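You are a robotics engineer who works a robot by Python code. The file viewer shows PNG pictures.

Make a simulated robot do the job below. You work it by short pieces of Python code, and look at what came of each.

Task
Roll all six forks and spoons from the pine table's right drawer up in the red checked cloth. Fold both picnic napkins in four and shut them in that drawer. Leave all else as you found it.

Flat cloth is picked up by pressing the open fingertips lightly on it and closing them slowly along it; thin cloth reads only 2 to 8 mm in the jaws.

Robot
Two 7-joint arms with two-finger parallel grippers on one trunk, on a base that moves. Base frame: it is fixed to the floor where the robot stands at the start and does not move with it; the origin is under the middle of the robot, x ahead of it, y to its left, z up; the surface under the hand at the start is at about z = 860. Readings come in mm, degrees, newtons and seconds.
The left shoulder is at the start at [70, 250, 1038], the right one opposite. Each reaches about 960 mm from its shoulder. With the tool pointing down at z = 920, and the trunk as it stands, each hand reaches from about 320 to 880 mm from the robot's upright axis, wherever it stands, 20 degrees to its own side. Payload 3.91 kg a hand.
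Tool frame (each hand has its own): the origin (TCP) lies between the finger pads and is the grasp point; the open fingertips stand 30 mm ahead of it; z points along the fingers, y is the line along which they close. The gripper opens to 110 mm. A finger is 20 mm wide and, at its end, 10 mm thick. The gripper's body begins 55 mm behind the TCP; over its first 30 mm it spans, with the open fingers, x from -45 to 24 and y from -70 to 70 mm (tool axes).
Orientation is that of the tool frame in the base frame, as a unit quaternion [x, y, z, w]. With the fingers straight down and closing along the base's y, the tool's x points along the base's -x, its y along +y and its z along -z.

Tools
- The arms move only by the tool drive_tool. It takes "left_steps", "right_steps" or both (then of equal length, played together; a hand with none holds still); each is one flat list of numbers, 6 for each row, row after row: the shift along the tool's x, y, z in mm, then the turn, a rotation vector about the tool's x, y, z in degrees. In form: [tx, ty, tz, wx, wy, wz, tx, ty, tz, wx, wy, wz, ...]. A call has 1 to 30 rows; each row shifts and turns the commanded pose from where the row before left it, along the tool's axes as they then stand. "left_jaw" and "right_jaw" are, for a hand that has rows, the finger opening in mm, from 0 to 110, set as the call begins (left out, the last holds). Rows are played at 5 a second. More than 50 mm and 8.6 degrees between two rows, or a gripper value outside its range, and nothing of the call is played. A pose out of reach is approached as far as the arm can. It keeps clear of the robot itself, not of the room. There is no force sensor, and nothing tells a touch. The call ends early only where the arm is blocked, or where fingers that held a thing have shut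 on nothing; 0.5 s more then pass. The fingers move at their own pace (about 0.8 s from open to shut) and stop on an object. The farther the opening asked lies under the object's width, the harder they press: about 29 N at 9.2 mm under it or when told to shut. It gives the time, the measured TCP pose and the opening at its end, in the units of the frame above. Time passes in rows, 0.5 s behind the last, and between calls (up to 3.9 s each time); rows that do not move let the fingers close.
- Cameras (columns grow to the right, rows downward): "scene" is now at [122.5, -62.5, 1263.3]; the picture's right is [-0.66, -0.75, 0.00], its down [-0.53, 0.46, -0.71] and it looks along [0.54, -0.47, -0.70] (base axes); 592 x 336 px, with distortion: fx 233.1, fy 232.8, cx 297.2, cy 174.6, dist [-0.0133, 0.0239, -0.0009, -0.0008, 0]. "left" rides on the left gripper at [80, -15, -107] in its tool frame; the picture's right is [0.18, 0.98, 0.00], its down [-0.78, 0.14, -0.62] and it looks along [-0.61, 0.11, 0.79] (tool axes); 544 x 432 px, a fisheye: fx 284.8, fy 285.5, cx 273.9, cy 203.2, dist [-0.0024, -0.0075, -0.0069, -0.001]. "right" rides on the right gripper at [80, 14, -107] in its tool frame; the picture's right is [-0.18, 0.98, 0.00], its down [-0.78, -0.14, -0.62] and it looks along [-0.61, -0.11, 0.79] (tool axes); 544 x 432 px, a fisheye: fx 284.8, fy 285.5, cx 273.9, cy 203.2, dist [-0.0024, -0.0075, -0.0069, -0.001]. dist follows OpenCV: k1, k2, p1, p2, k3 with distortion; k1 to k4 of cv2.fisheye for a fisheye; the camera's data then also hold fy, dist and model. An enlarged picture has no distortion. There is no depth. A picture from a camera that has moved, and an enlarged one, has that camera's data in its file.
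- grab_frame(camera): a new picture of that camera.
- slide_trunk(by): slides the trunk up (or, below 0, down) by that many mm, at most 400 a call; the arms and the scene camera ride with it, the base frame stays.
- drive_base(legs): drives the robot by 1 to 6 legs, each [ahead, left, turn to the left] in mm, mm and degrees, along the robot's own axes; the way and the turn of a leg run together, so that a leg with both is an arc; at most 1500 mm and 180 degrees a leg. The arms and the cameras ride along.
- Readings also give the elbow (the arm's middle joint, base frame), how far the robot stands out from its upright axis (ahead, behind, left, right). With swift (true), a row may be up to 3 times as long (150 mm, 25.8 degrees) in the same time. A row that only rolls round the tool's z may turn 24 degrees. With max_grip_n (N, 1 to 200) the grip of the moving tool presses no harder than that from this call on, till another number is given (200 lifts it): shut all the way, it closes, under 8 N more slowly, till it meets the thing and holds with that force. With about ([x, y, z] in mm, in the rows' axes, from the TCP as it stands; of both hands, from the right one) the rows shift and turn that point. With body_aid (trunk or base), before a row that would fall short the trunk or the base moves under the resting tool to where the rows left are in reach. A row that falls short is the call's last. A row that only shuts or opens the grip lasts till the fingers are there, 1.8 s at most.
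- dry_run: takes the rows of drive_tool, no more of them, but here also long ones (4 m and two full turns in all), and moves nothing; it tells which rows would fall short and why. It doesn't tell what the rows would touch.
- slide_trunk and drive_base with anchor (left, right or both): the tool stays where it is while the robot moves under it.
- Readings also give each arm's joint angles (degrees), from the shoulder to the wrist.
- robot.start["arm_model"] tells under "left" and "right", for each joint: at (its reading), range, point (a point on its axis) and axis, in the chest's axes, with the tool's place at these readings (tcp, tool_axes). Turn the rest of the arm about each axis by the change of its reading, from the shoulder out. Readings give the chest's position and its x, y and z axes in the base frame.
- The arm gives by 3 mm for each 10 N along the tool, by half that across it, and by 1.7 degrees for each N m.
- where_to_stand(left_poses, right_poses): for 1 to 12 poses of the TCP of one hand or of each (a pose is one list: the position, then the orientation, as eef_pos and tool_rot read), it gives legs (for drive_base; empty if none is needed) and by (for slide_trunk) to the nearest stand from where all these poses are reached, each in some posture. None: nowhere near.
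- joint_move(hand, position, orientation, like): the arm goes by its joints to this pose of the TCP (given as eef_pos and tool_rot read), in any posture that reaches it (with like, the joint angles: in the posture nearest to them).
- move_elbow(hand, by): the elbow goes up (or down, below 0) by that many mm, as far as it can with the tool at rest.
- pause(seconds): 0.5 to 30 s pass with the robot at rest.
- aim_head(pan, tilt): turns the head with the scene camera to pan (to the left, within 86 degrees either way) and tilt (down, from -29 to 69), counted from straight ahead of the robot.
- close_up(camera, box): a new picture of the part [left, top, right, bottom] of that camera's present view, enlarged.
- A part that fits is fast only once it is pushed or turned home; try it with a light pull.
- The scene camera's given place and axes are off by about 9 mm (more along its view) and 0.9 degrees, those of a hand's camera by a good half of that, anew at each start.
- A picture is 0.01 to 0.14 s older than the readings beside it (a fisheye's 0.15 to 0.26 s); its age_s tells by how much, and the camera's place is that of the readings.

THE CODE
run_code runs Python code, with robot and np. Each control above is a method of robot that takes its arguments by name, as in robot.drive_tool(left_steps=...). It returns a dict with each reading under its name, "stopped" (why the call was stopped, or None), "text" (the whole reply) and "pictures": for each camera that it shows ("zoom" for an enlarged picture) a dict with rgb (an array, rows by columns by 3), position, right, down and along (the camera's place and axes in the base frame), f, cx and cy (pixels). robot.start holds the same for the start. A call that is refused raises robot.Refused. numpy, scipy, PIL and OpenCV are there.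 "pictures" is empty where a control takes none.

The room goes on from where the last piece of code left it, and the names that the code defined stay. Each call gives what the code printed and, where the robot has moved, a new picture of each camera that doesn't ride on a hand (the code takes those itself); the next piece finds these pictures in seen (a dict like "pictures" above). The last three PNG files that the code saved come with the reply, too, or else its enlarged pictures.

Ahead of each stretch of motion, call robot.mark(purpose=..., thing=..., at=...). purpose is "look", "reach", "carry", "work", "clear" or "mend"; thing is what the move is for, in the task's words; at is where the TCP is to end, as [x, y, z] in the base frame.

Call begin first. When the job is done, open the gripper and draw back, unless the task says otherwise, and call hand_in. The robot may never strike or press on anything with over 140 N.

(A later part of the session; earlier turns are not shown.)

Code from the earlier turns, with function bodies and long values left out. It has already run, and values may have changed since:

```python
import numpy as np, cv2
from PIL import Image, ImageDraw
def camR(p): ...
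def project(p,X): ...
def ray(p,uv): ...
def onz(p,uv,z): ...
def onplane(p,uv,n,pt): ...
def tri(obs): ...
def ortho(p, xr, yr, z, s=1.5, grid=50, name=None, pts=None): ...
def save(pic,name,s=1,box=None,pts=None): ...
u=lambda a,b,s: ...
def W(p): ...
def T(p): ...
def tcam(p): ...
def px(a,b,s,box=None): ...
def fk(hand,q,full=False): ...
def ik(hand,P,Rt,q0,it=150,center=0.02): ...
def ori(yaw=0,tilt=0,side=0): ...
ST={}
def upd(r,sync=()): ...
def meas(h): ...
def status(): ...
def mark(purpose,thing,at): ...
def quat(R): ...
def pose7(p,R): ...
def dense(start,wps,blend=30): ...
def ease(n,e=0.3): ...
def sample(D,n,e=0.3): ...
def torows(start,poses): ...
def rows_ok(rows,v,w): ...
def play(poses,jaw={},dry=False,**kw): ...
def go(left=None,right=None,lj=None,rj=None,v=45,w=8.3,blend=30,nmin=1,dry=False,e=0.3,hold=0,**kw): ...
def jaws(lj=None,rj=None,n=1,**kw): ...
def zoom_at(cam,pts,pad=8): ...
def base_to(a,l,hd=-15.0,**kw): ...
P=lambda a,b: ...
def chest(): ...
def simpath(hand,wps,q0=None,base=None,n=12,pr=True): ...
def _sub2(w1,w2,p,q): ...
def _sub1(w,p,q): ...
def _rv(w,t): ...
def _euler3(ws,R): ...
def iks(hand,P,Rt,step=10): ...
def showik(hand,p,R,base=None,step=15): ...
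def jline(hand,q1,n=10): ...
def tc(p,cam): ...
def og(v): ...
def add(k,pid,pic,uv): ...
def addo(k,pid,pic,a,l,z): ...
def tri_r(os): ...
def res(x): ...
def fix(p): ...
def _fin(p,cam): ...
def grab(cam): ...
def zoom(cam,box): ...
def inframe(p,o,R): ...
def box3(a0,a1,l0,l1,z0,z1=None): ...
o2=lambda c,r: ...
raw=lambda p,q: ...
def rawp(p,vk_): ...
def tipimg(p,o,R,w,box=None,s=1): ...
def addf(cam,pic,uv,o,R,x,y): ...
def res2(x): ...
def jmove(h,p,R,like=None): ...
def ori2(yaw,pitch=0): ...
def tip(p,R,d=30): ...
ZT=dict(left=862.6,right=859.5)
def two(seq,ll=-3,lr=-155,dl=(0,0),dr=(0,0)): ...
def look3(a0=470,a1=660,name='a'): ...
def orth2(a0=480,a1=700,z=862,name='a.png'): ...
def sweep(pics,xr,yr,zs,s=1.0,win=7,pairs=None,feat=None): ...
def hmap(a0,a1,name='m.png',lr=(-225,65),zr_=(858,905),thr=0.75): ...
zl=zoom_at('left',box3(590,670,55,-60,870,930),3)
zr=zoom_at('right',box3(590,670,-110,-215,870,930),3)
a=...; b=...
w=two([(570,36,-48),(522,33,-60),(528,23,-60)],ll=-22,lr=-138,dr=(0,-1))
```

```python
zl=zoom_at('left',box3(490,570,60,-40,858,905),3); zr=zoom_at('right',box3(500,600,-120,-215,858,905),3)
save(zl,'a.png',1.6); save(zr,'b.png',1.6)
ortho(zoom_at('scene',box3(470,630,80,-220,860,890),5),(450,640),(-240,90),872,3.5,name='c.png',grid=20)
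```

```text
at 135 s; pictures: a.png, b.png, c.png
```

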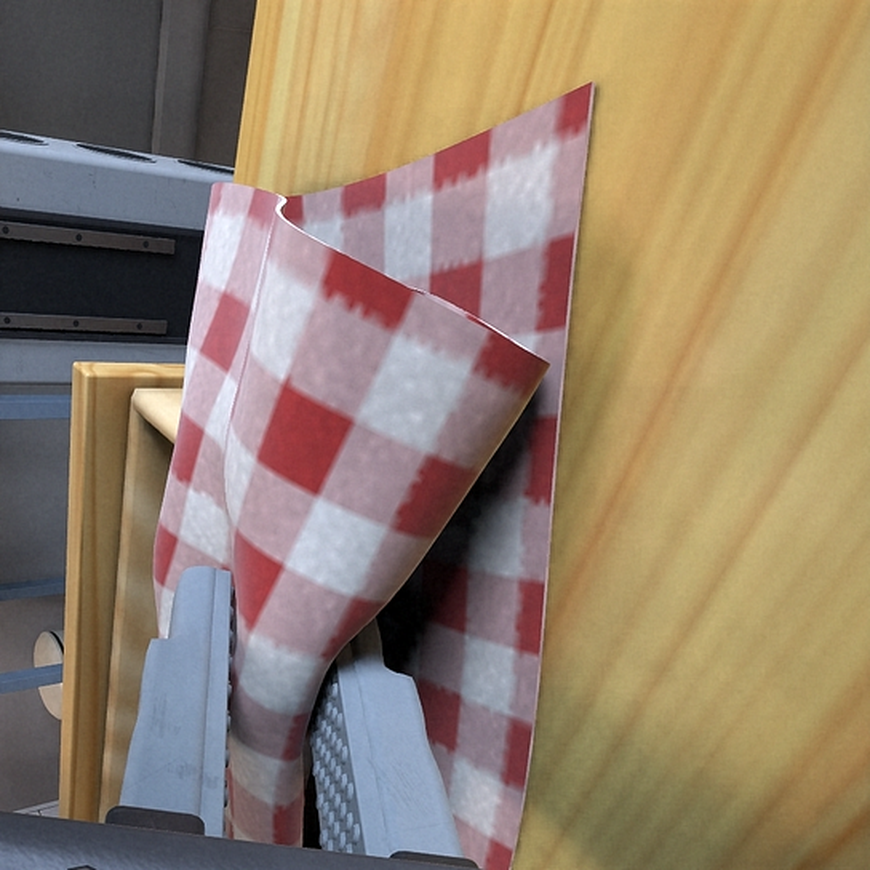

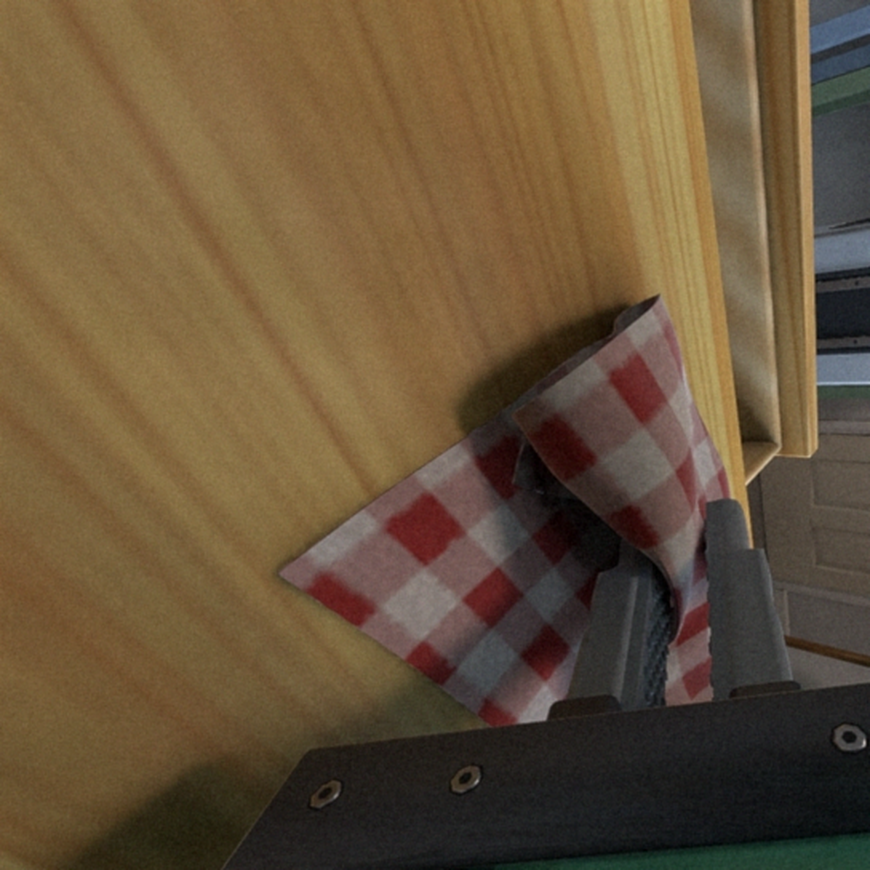

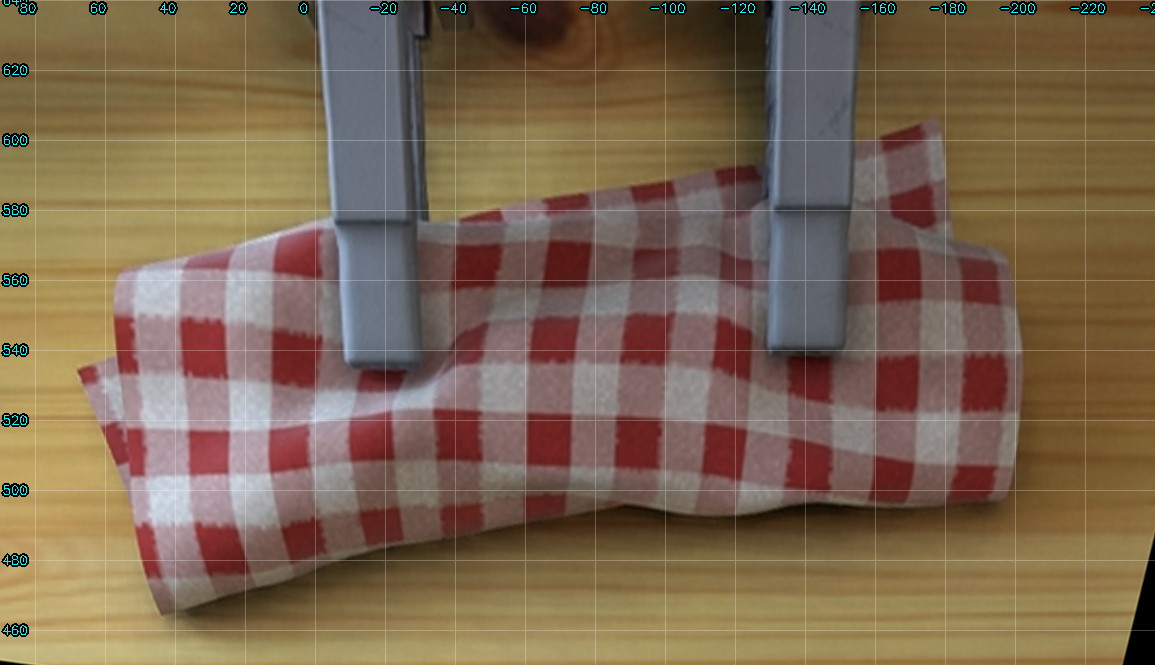

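```python
mark('mend',"the cloth with the forks and spoons",[575,-138,932])
w=two([(552,40,-45),(590,54,-15),(590,52,-5),(565,45,-5)],ll=-22,lr=-138,dr=(0,-1))
go(**w,v=12,w=5,blend=8); status()
zl=zoom_at('left',box3(530,660,65,-40,858,940),3); zr=zoom_at('right',box3(530,660,-120,-215,858,940),3)
save(zl,'a.png',1.5); save(zr,'b.png',1.5)
save(zoom_at('scene',box3(490,690,80,-230,860,930),5),'c.png',2)
```

```text
left T [567.1 -21.1 937.7] z [-0.09  0.   -1.  ] y [ 1.   -0.   -0.09] w 12.6 err [-0.5  0.9  0.2] 0.3 q [  98.   23. -107.   95.  101.  -78.  -21.] elb [ 437.  311. 1216.]
right T [ 567.6 -136.9  933.4] z [-0.09 -0.   -1.  ] y [-1.    0.    0.09] w 6.4 err [-0.1  1.1  0. ] 0.2 q [  98.   23. -107.   95.  101.  -77.  -21.] elb [ 438. -468. 1214.]
base T [ -3.  -79.4] -15.4 chest z 1166.5 clock 139.8 stopped None out [640.0, 290.0, 470.0, 460.0]
at 140 s; pictures: scene, a.png, b.png, c.png
```

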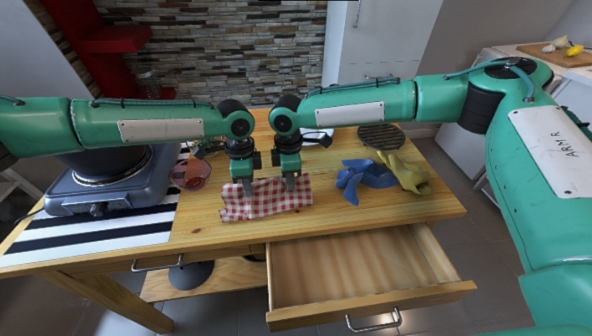

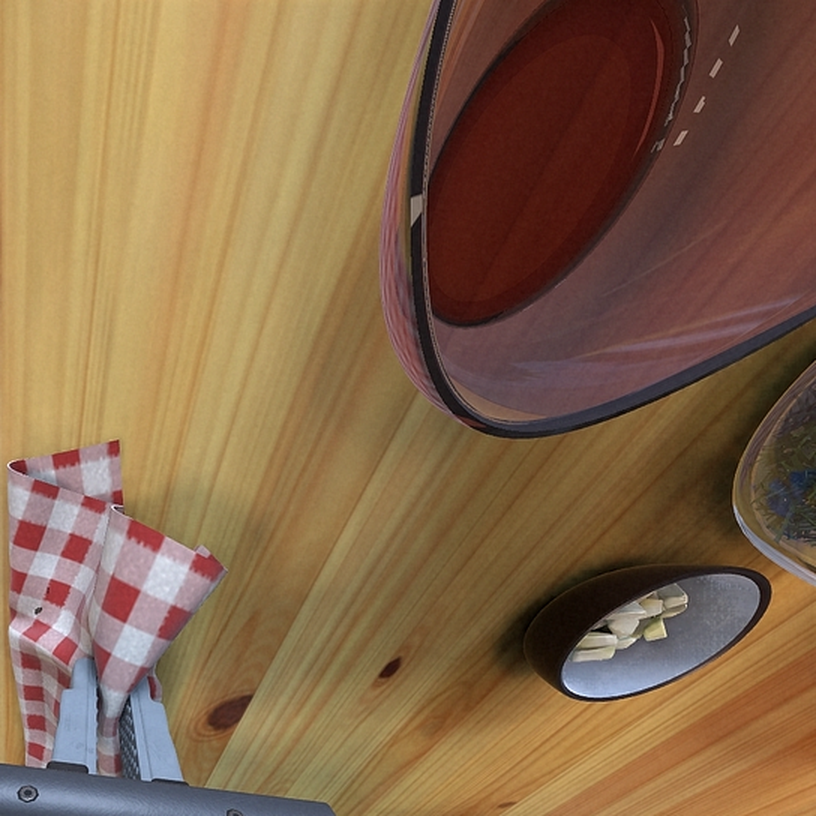

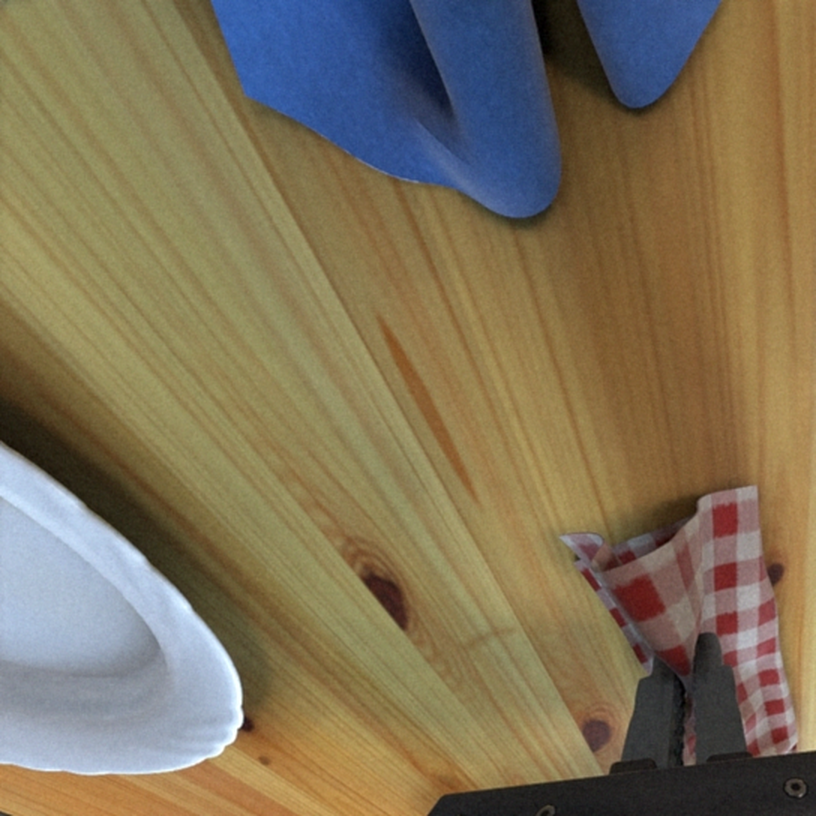

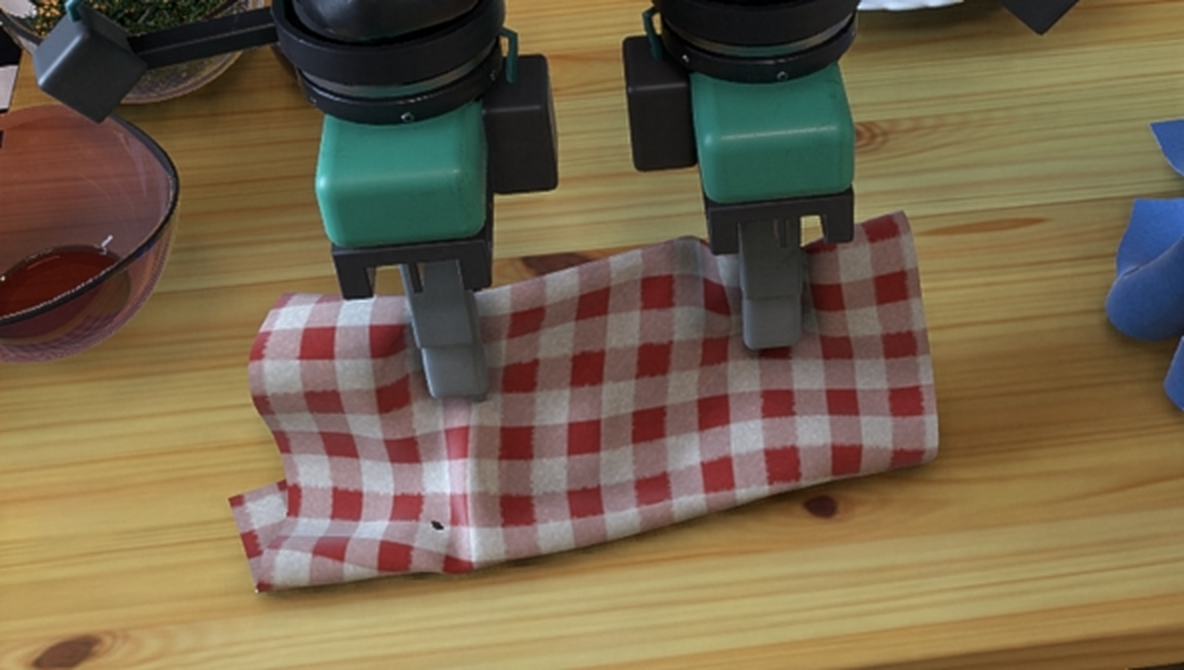

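```python
zl=zoom_at('left',box3(475,600,75,-40,860),3); zr=zoom_at('right',box3(490,630,-120,-215,860),3)
Image.fromarray(np.hstack([ortho(zl,(460,660),(-90,90),862,3.5,grid=20),ortho(zr,(460,660),(-240,-70),862,3.5,grid=20)])).save('a.png')
zs=zoom_at('scene',box3(480,600,80,-210,860,920),3); ortho(zs,(460,660),(-240,90),868,3.5,name='b.png',grid=20)
save(zoom_at('scene',box3(480,560,70,-80,860,900),3),'c.png',2)
```

```text
at 140 s; pictures: a.png, b.png, c.png
```

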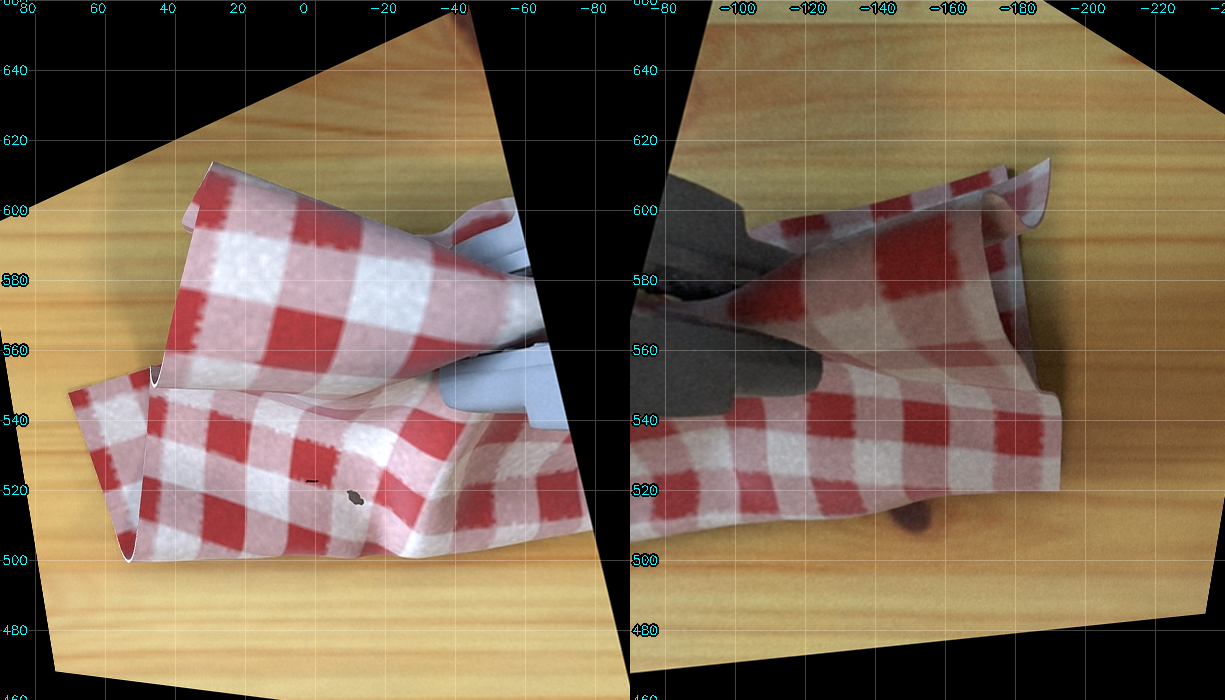

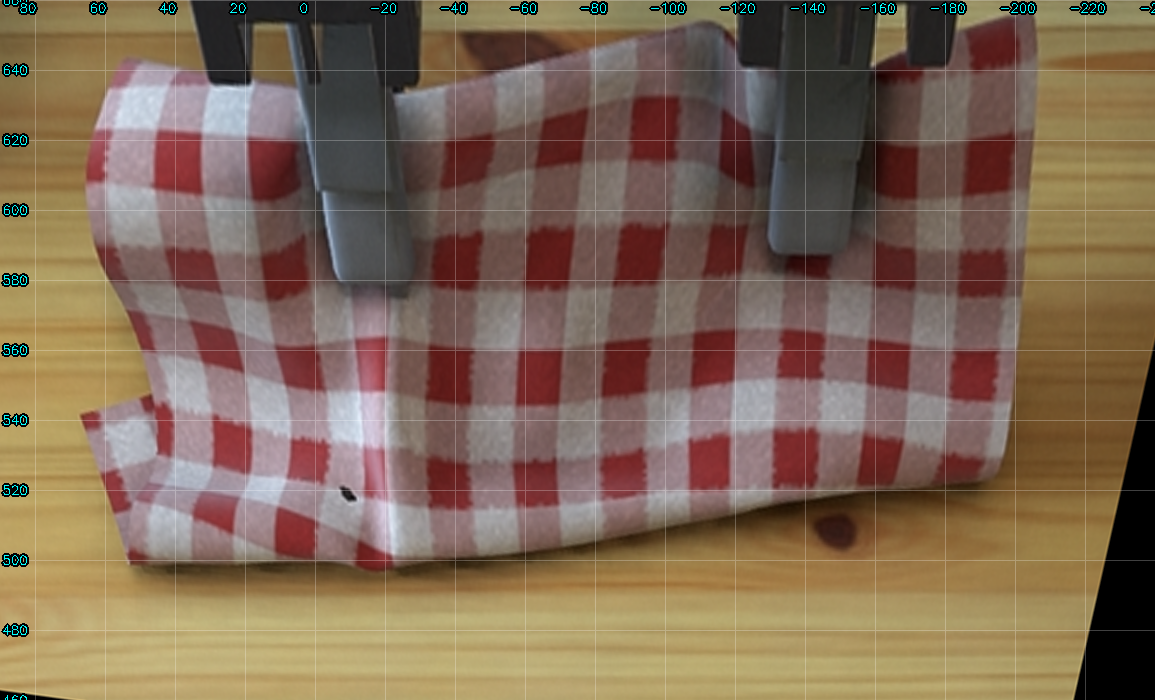

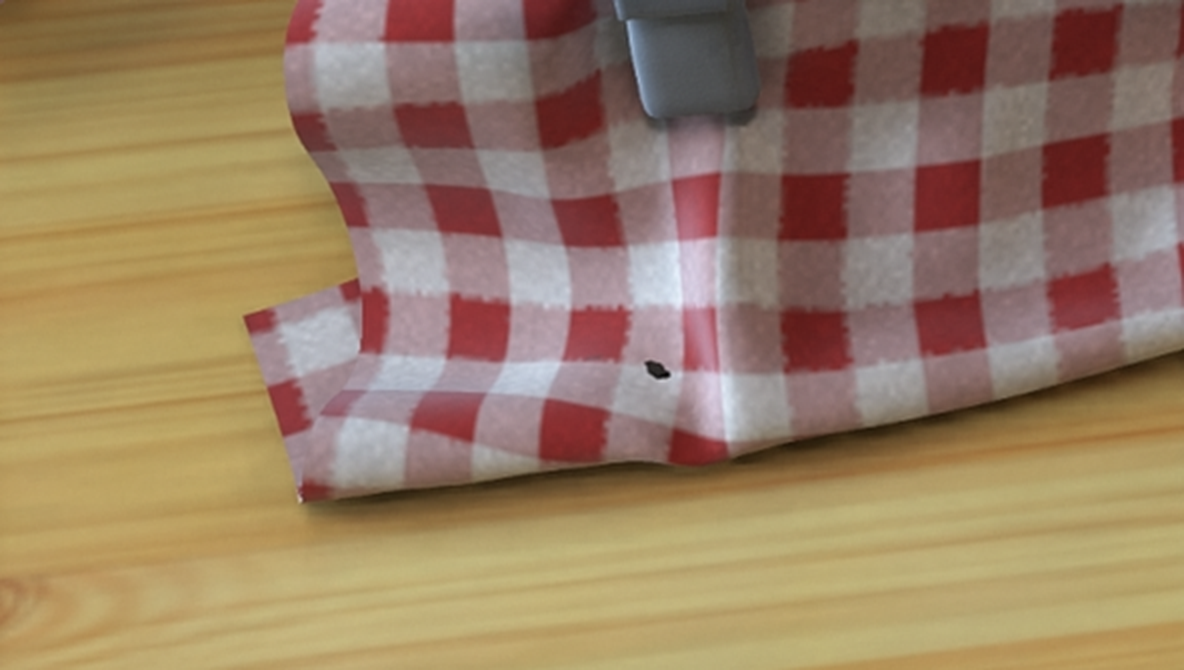

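```python
mark('mend',"the forks and spoons in the cloth",[535,-138,912])
wl=[tip([545,-22,ZT['left']+40],ori(-90,-10)),tip([526,-22,ZT['left']+26],ori(-90,-10))]
wr=[tip([550,-138,ZT['right']+40],ori(90,-10)),tip([535,-138,ZT['right']+26],ori(90,-10))]
go(left=wl,right=wr,v=8,blend=5); status()
jaws(lj=34,n=3)
save(zoom_at('scene',box3(450,620,80,-230,860,930),5),'a.png',2)
save(zoom_at('left',box3(470,580,65,-40,858,920),3),'b.png',1.4)
```

```text
left T [532.7 -21.7 921.6] z [-0.17 -0.   -0.99] y [ 0.99  0.   -0.17] w 11.5 err [1.5 0.3 3.5] 0.4 q [  96.   24. -106.   99.  103.  -78.  -19.] elb [ 437.  317. 1203.]
right T [ 540.4 -138.   914.5] z [-0.18 -0.   -0.98] y [-0.98  0.    0.18] w 6.1 err [ 0.2 -0.  -0.5] 0.5 q [  96.   23. -108.   96.  104.  -78.  -21.] elb [ 438. -469. 1202.]
base T [ -3.  -79.4] -15.4 chest z 1166.9 clock 142.3 stopped None out [640.0, 290.0, 470.0, 460.0]
at 145 s; pictures: scene, a.png, b.png
```

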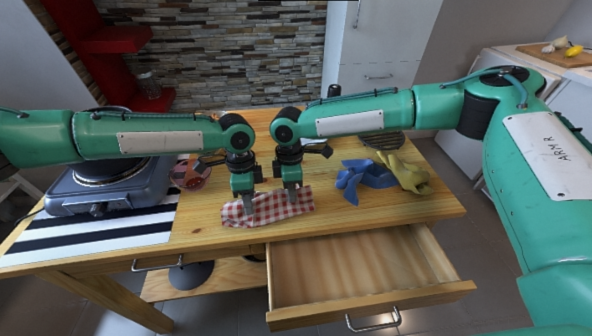

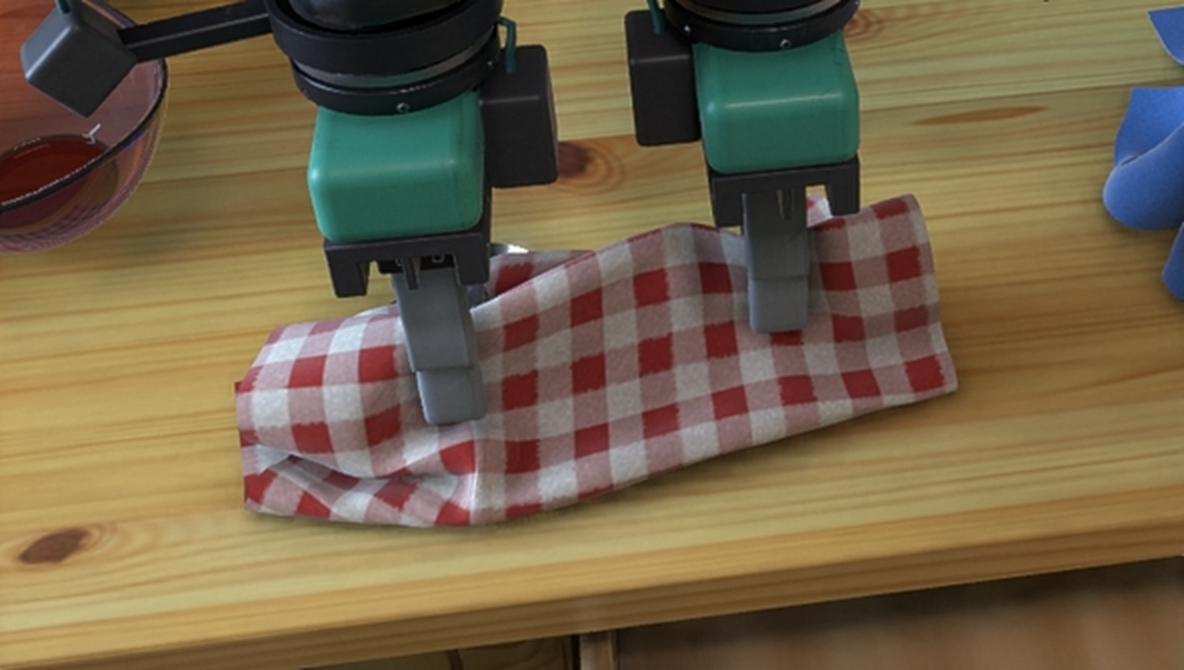

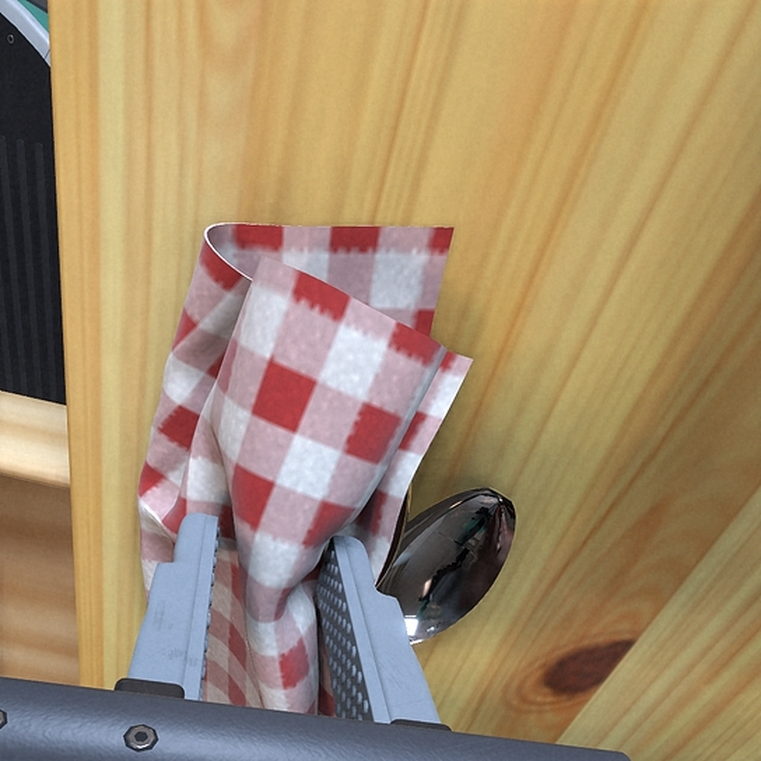

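```python
status()
jaws(lj=0,max_grip_n=10); print(ST['left_width'])
jaws(rj=28,n=2)
save(zoom_at('right',box3(480,620,-110,-215,858,920),3),'b.png',1.4)
jaws(rj=0,max_grip_n=10); status()
save(zoom_at('scene',box3(450,620,80,-230,860,930),5),'a.png',2)
save(zoom_at('left',box3(470,600,65,-40,858,920),3),'c.png',1.4)
```

```text
left T [530.4 -20.9 920.5] z [-0.17 -0.   -0.99] y [ 0.99 -0.   -0.17] w 32.8 err [-0.8  1.1  2.4] 0.5 q [  96.   24. -106.   99.  103.  -78.  -19.] elb [ 437.  318. 1202.]
right T [ 540.  -137.6  915. ] z [-0.17 -0.   -0.98] y [-0.98  0.    0.17] w 7.0 err [-0.2  0.4 -0. ] 0.3 q [  96.   23. -108.   96.  104.  -78.  -20.] elb [ 438. -470. 1203.]
base T [ -3.  -79.3] -15.4 chest z 1166.9 clock 143.5 stopped None out [630.0, 290.0, 470.0, 470.0]
2.1
left T [531.5 -21.1 917.8] z [-0.17 -0.   -0.98] y [ 0.98 -0.   -0.17] w 2.1 err [ 0.3  0.9 -0.3] 0.1 q [  96.   24. -107.   99.  103.  -78.  -19.] elb [ 437.  316. 1203.]
right T [ 539.8 -137.6  914.8] z [-0.18 -0.   -0.98] y [-0.98 -0.    0.18] w 4.5 err [-0.4  0.4 -0.2] 0.4 q [  96.   23. -107.   96.  104.  -78.  -20.] elb [ 438. -470. 1202.]
base T [ -3.  -79.4] -15.4 chest z 1166.7 clock 155.2 stopped None out [640.0, 290.0, 470.0, 460.0]
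at 155 s; pictures: scene, b.png, a.png, c.png
```

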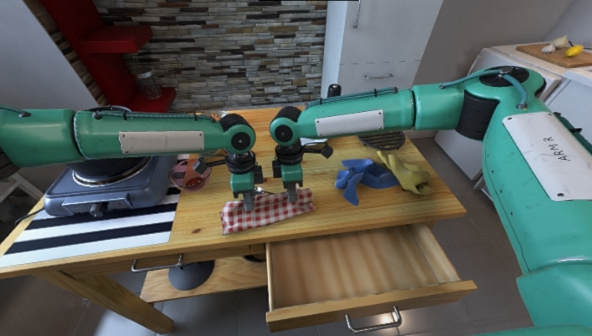

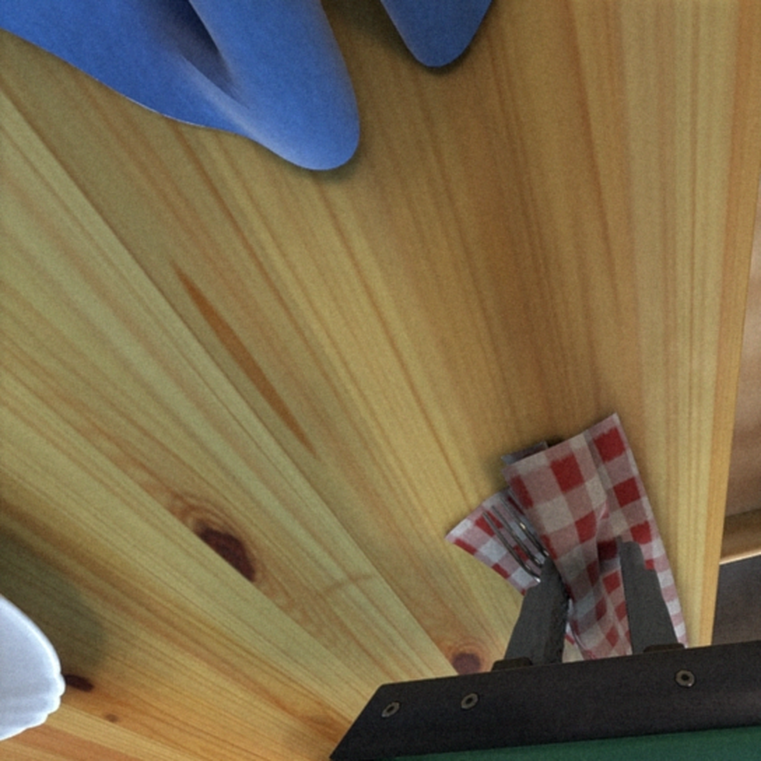

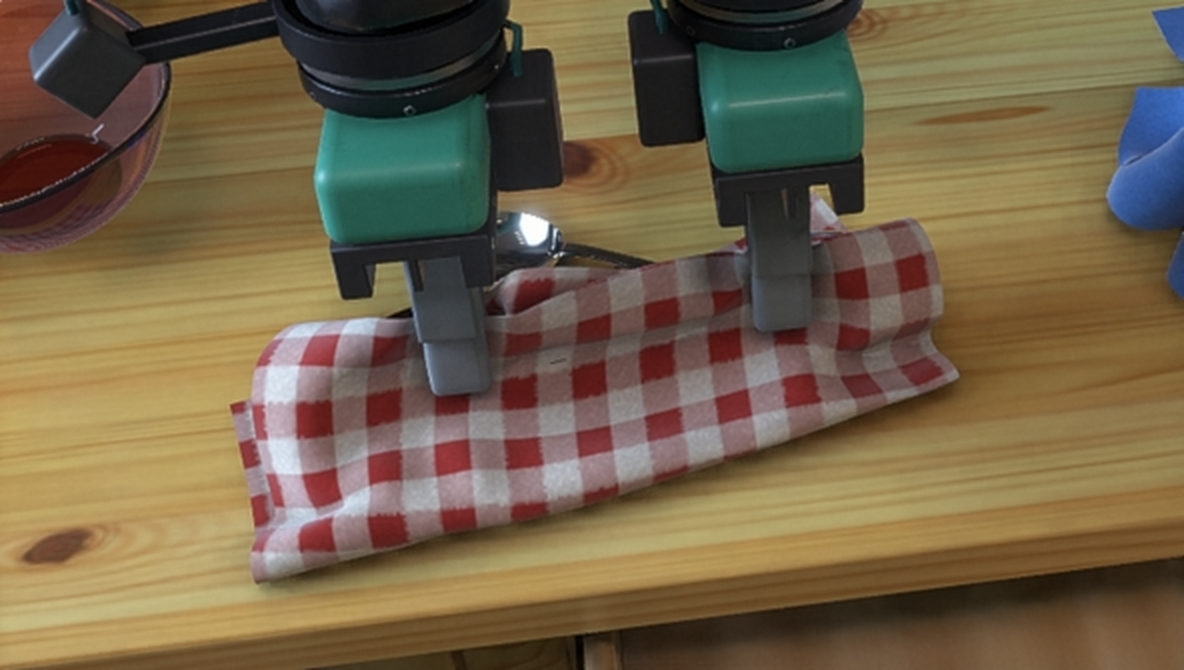

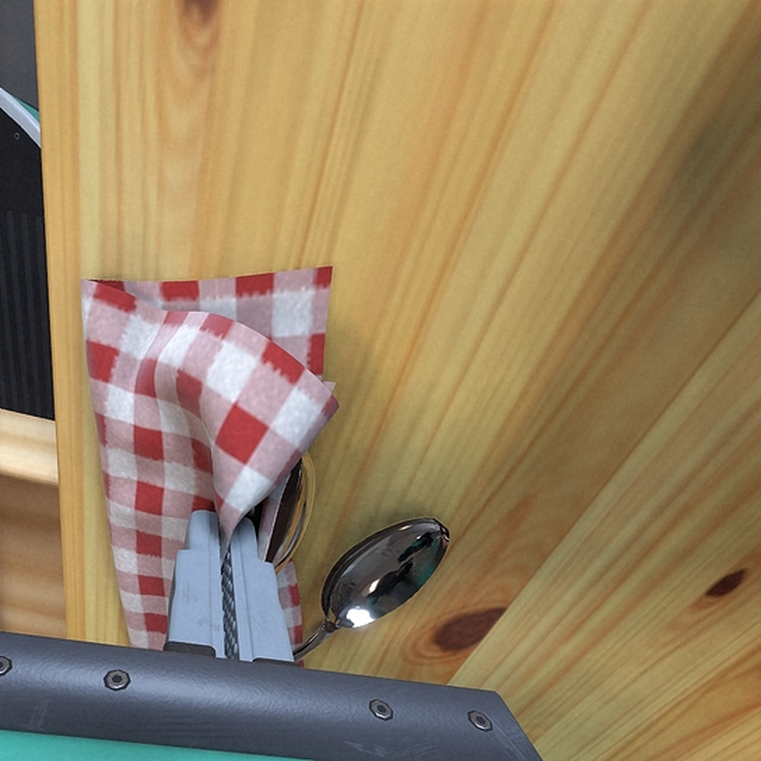

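```python
mark('mend',"the red checked cloth",[485,-138,950])
wl=[tip([518,-22,ZT['left']+48],ori(-90,-5)),tip([478,-22,ZT['left']+66],ori(-90,0))]
wr=[tip([528,-138,ZT['right']+48],ori(90,-5)),tip([492,-138,ZT['right']+66],ori(90,0))]
go(left=wl,right=wr,v=12,blend=10); status()
save(zoom_at('scene',box3(450,640,80,-230,860,930),5),'a.png',2)
zl=zoom_at('left',box3(475,620,75,-60,860),3); zr=zoom_at('right',box3(490,630,-100,-215,860),3)
Image.fromarray(np.hstack([ortho(zl,(440,660),(-120,90),866,3.3,grid=20),ortho(zr,(440,660),(-240,-30),866,3.3,grid=20)])).save('b.png')
```

```text
left T [478.1 -21.2 957.8] z [-0. -0. -1.] y [ 1. -0. -0.] w 2.1 err [ 0.1  0.8 -0.8] 0.3 q [ 103.   27. -107.  114.   96.  -75.   -5.] elb [ 423.  335. 1243.]
right T [ 492.  -137.4  955.1] z [-0.  0. -1.] y [-1. -0.  0.] w 4.0 err [ 0.   0.6 -0.4] 0.2 q [ 103.   26. -107.  112.   96.  -75.   -7.] elb [ 424. -490. 1241.]
base T [ -3.  -79.4] -15.4 chest z 1166.4 clock 157.5 stopped None out [560.0, 290.0, 490.0, 480.0]
at 158 s; pictures: scene, a.png, b.png
```

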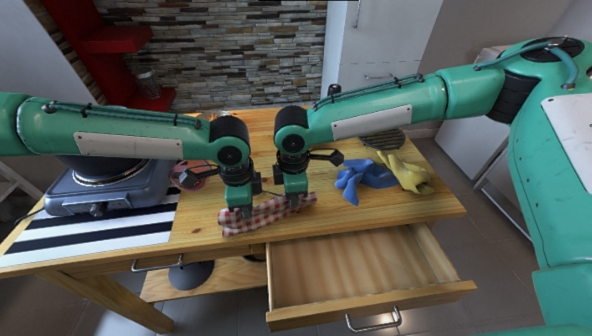

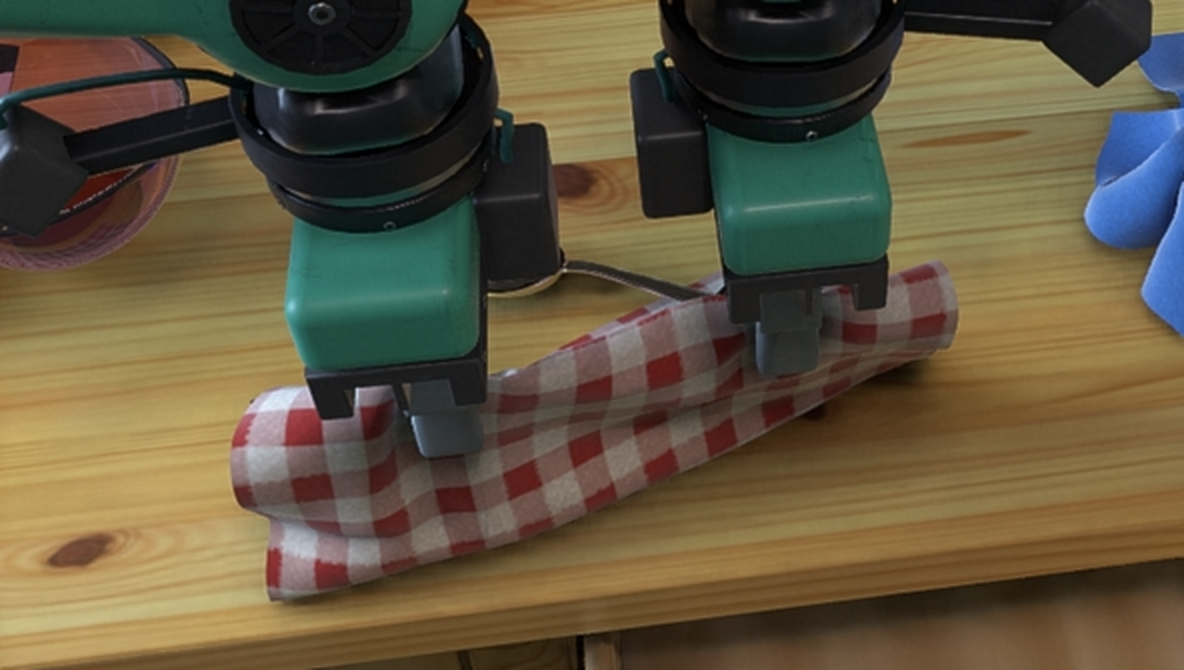

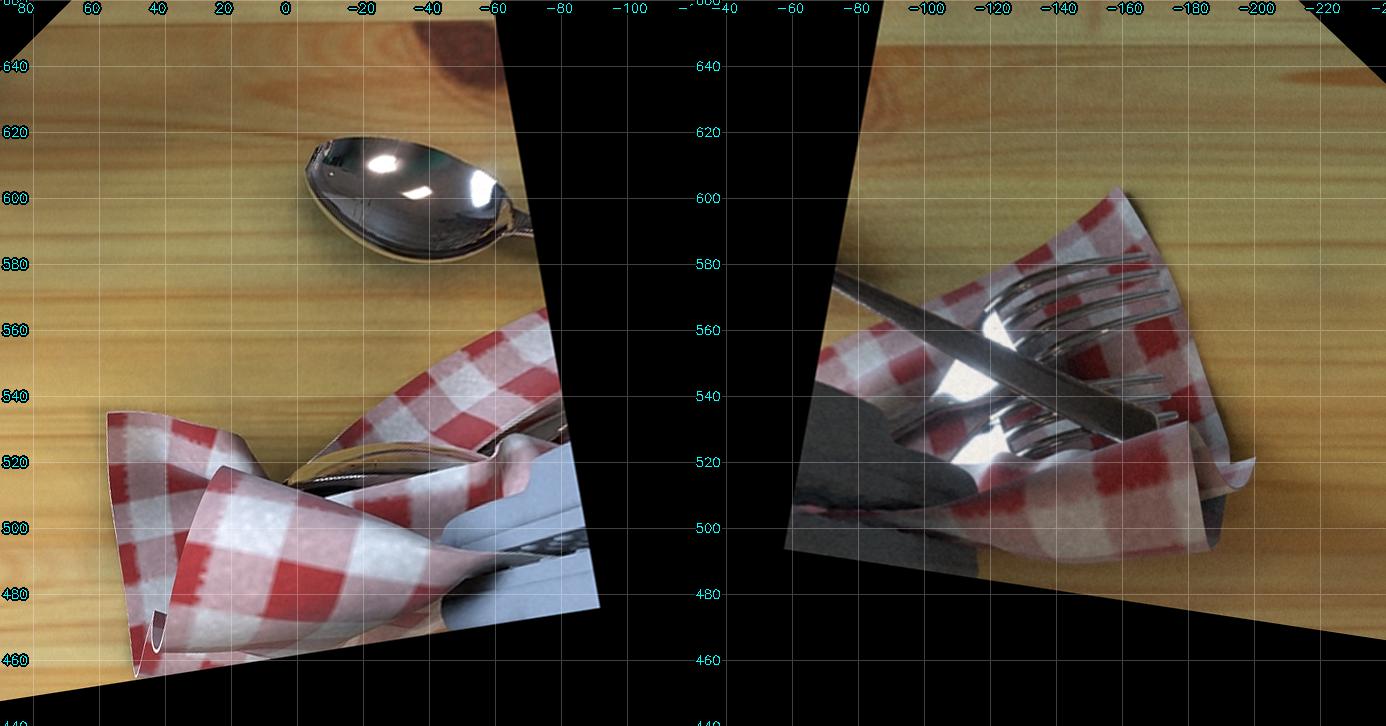

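```python
zl=zoom_at('left',box3(450,580,60,-90,860,900),3); zr=zoom_at('right',box3(470,600,-60,-205,860,900),3)
save(zl,'a.png',1.7); save(zr,'b.png',1.7)
save(zoom_at('scene',box3(450,520,60,-110,860,920),3),'c.png',2)
```

```text
at 158 s; pictures: a.png, b.png, c.png
```

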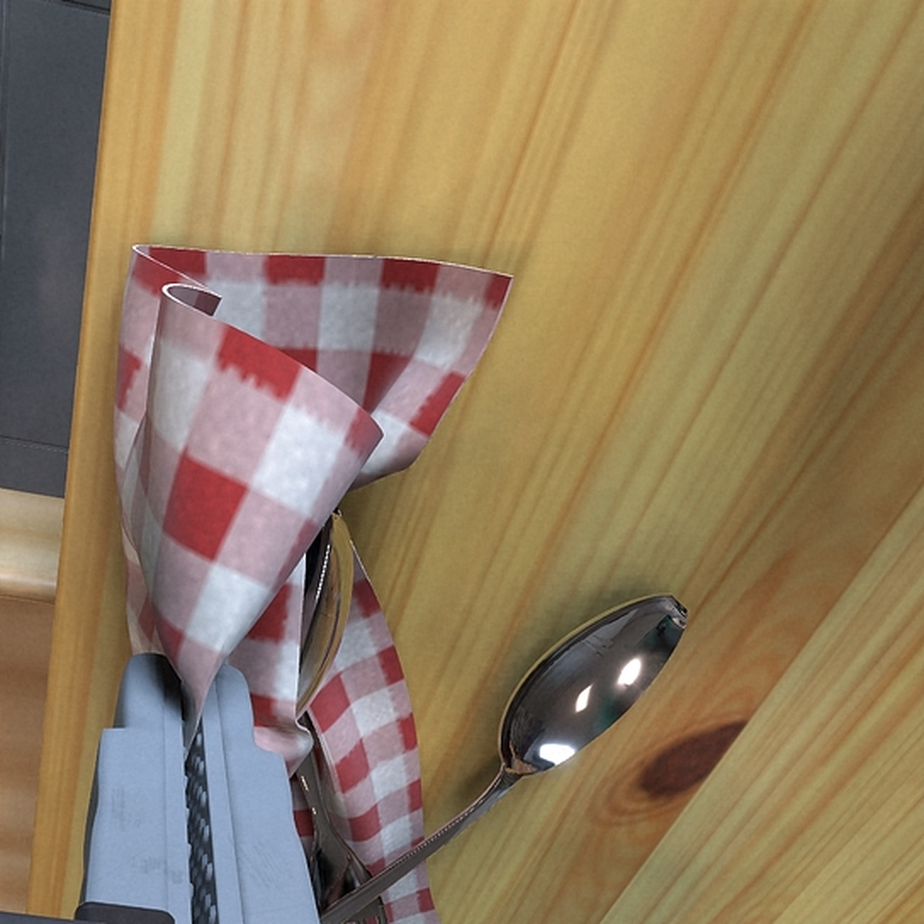

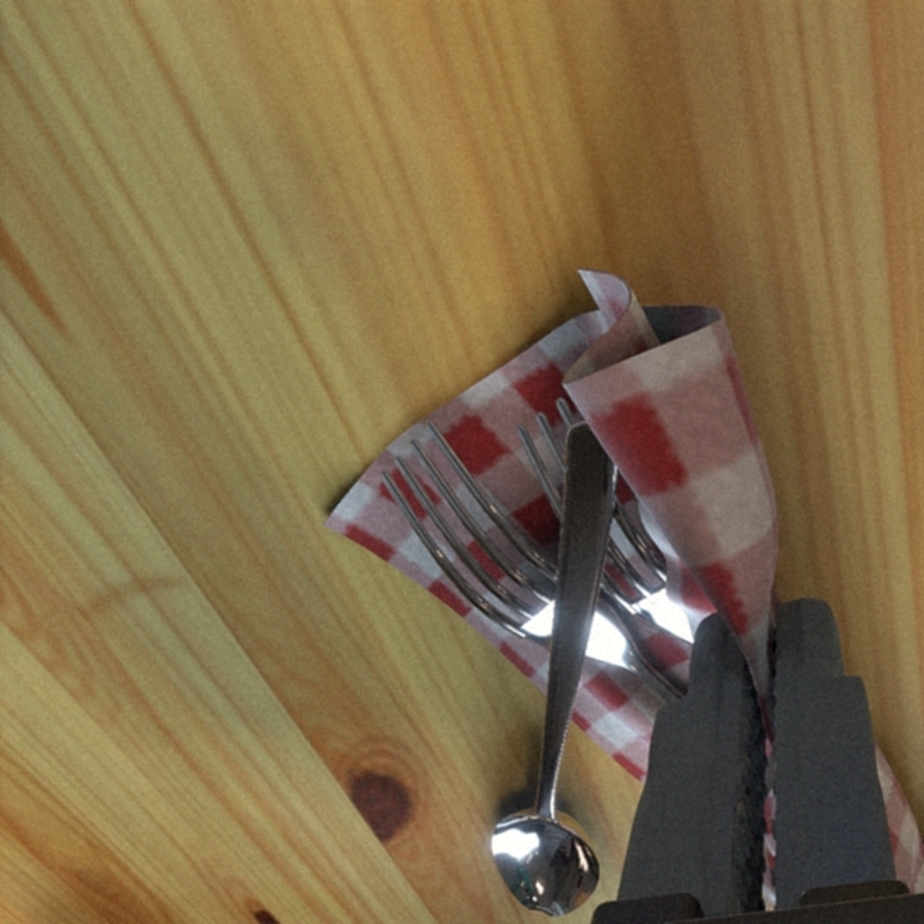

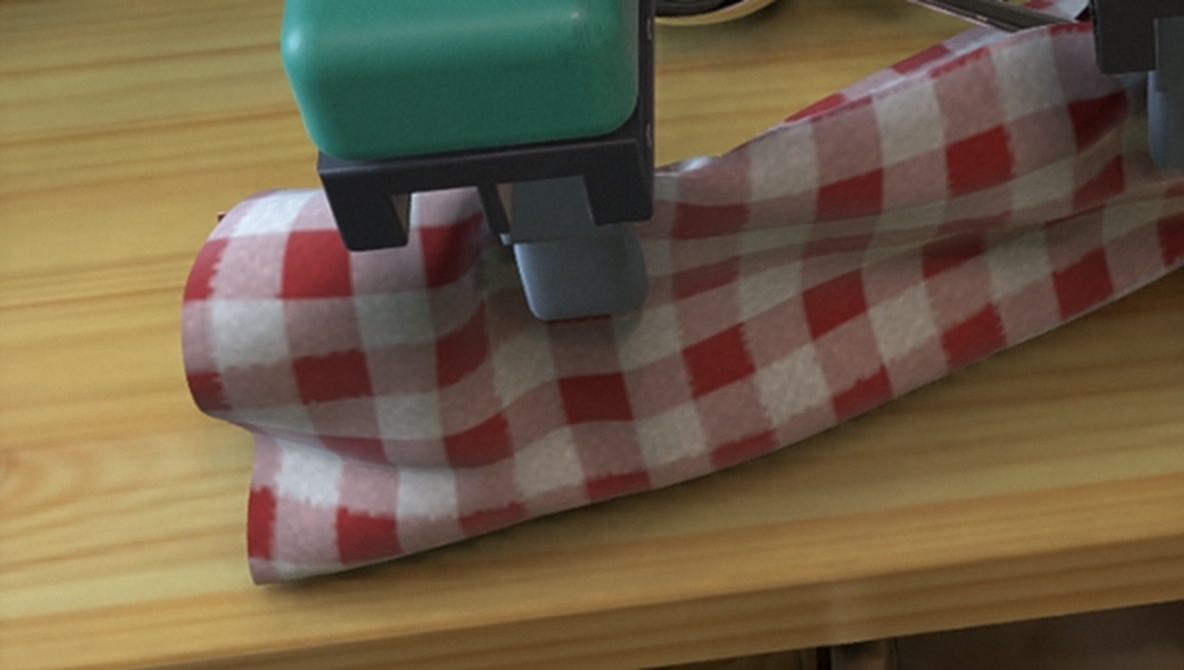

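```python
wl=[tip([500,-22,ZT['left']+62],ori(-90,0))]
wr=[tip([515,-138,ZT['right']+58],ori(90,0))]
go(left=wl,right=wr,v=10)
jaws(rj=30,n=2)
save(zoom_at('scene',box3(450,640,80,-230,860,930),5),'a.png',2)
zl=zoom_at('left',box3(460,590,60,-90,860,900),3); zr=zoom_at('right',box3(480,600,-60,-205,860,900),3)
Image.fromarray(np.hstack([zl['rgb'],zr['rgb']])).resize((1500,750),Image.LANCZOS).save('h.png'); status()
```

```text
left T [500.2 -20.5 954. ] z [ 0.   -0.01 -1.  ] y [ 1. -0.  0.] w 2.1 err [ 0.2  1.5 -0.6] 0.3 q [ 102.   27. -107.  111.   96.  -75.   -8.] elb [ 425.  332. 1239.]
right T [ 515.  -137.   947.2] z [-0.01  0.   -1.  ] y [-1.   -0.    0.01] w 30.1 err [ 0.   1.  -0.3] 0.4 q [ 102.   25. -108.  108.   96.  -74.  -10.] elb [ 427. -485. 1237.]
base T [ -3.  -79.4] -15.4 chest z 1167.8 clock 159.8 stopped None out [580.0, 290.0, 490.0, 480.0]
at 160 s; pictures: scene, a.png, h.png
```

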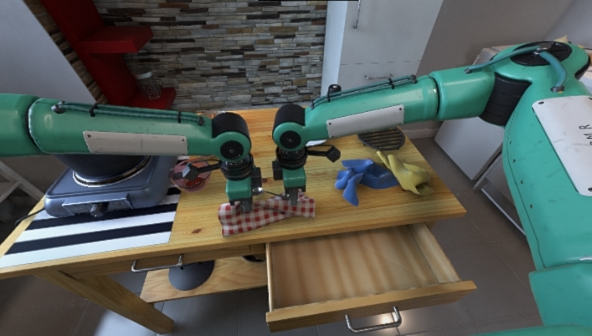

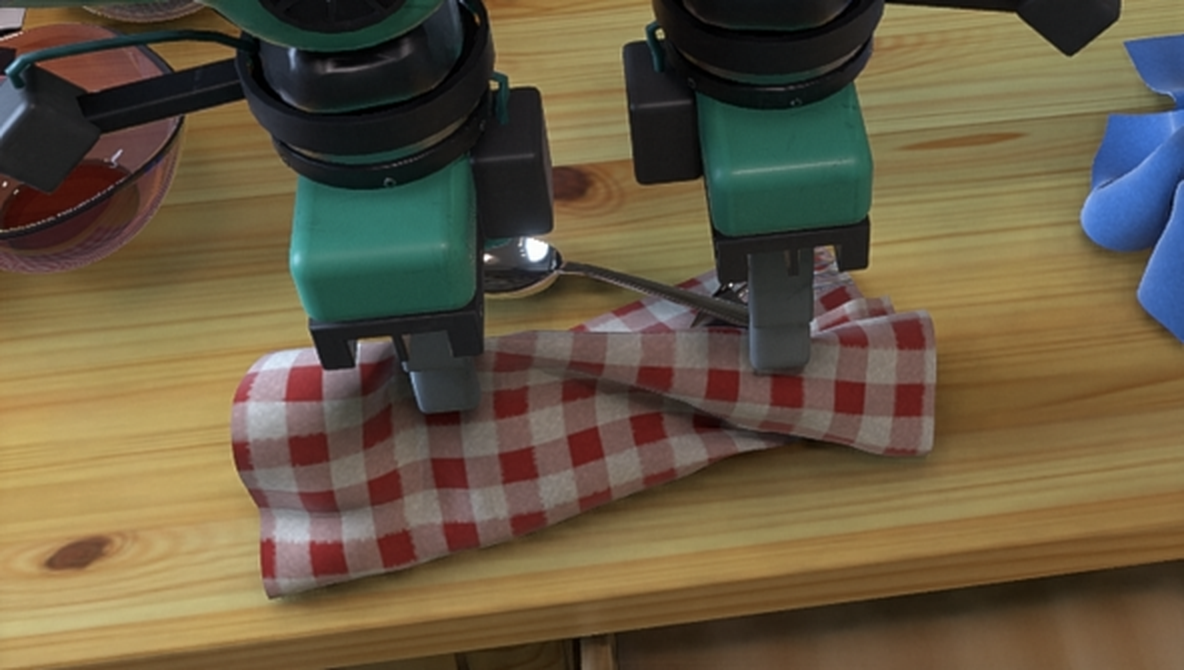

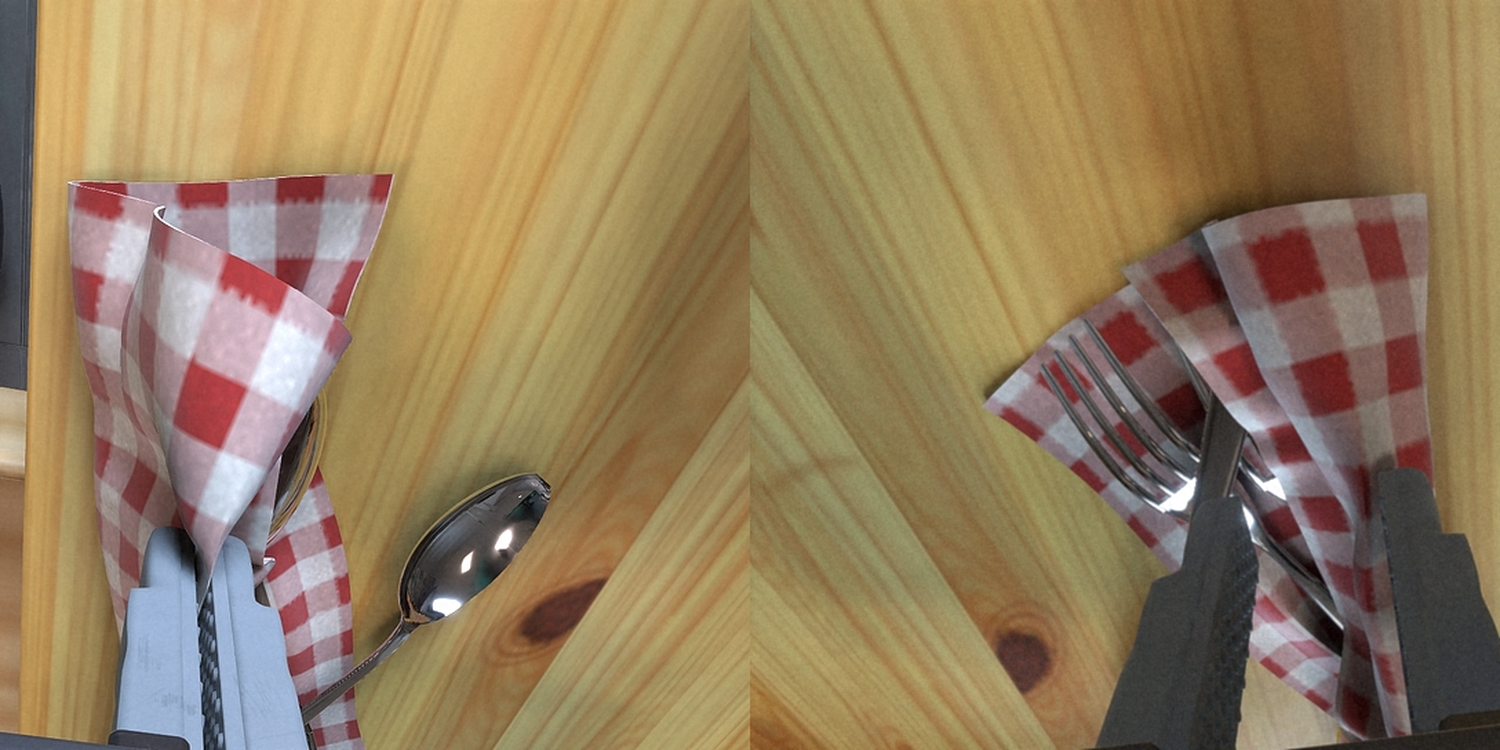

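```python
mark('look',"the forks and spoons in the cloth",[625,-135,950])
wl=[tip([497,-22,ZT['left']+90],ori(-90,0))]
wr=[([570,-150,965],ori(110,0)),([628,-140,955],ori(160,0))]
r=go(left=wl,right=wr,dry=True,blend=15)
if 'every row' in r['text']:
    go(left=wl,right=wr,v=30,blend=15); status()
    save(zoom_at('scene',box3(450,640,80,-230,860,950),5),'a.png',2)
    save(zoom_at('right',box3(470,560,30,-180,860,940),3),'b.png',2)
    save(zoom_at('left',box3(460,590,60,-90,860,900),3),'c.png',1.4)
```

```text
DRY every row is in reach
left T [496.9 -21.1 981.6] z [ 0.   -0.01 -1.  ] y [ 1. -0.  0.] w 2.1 err [-0.1  0.9 -1. ] 0.3 q [ 104.   27. -105.  112.   98.  -77.   -8.] elb [ 421.  335. 1251.]
right T [ 628.5 -139.   955. ] z [-0.01 -0.   -1.  ] y [-0.34 -0.94  0.01] w 30.1 err [0.5 1.  0. ] 0.4 q [  97.   21. -103.   86.   98.  -80.  -97.] elb [ 443. -455. 1210.]
base T [ -3.  -79.4] -15.4 chest z 1166.1 clock 162.9 stopped None out [730.0, 290.0, 490.0, 450.0]
at 163 s; pictures: scene, a.png, b.png, c.png
```

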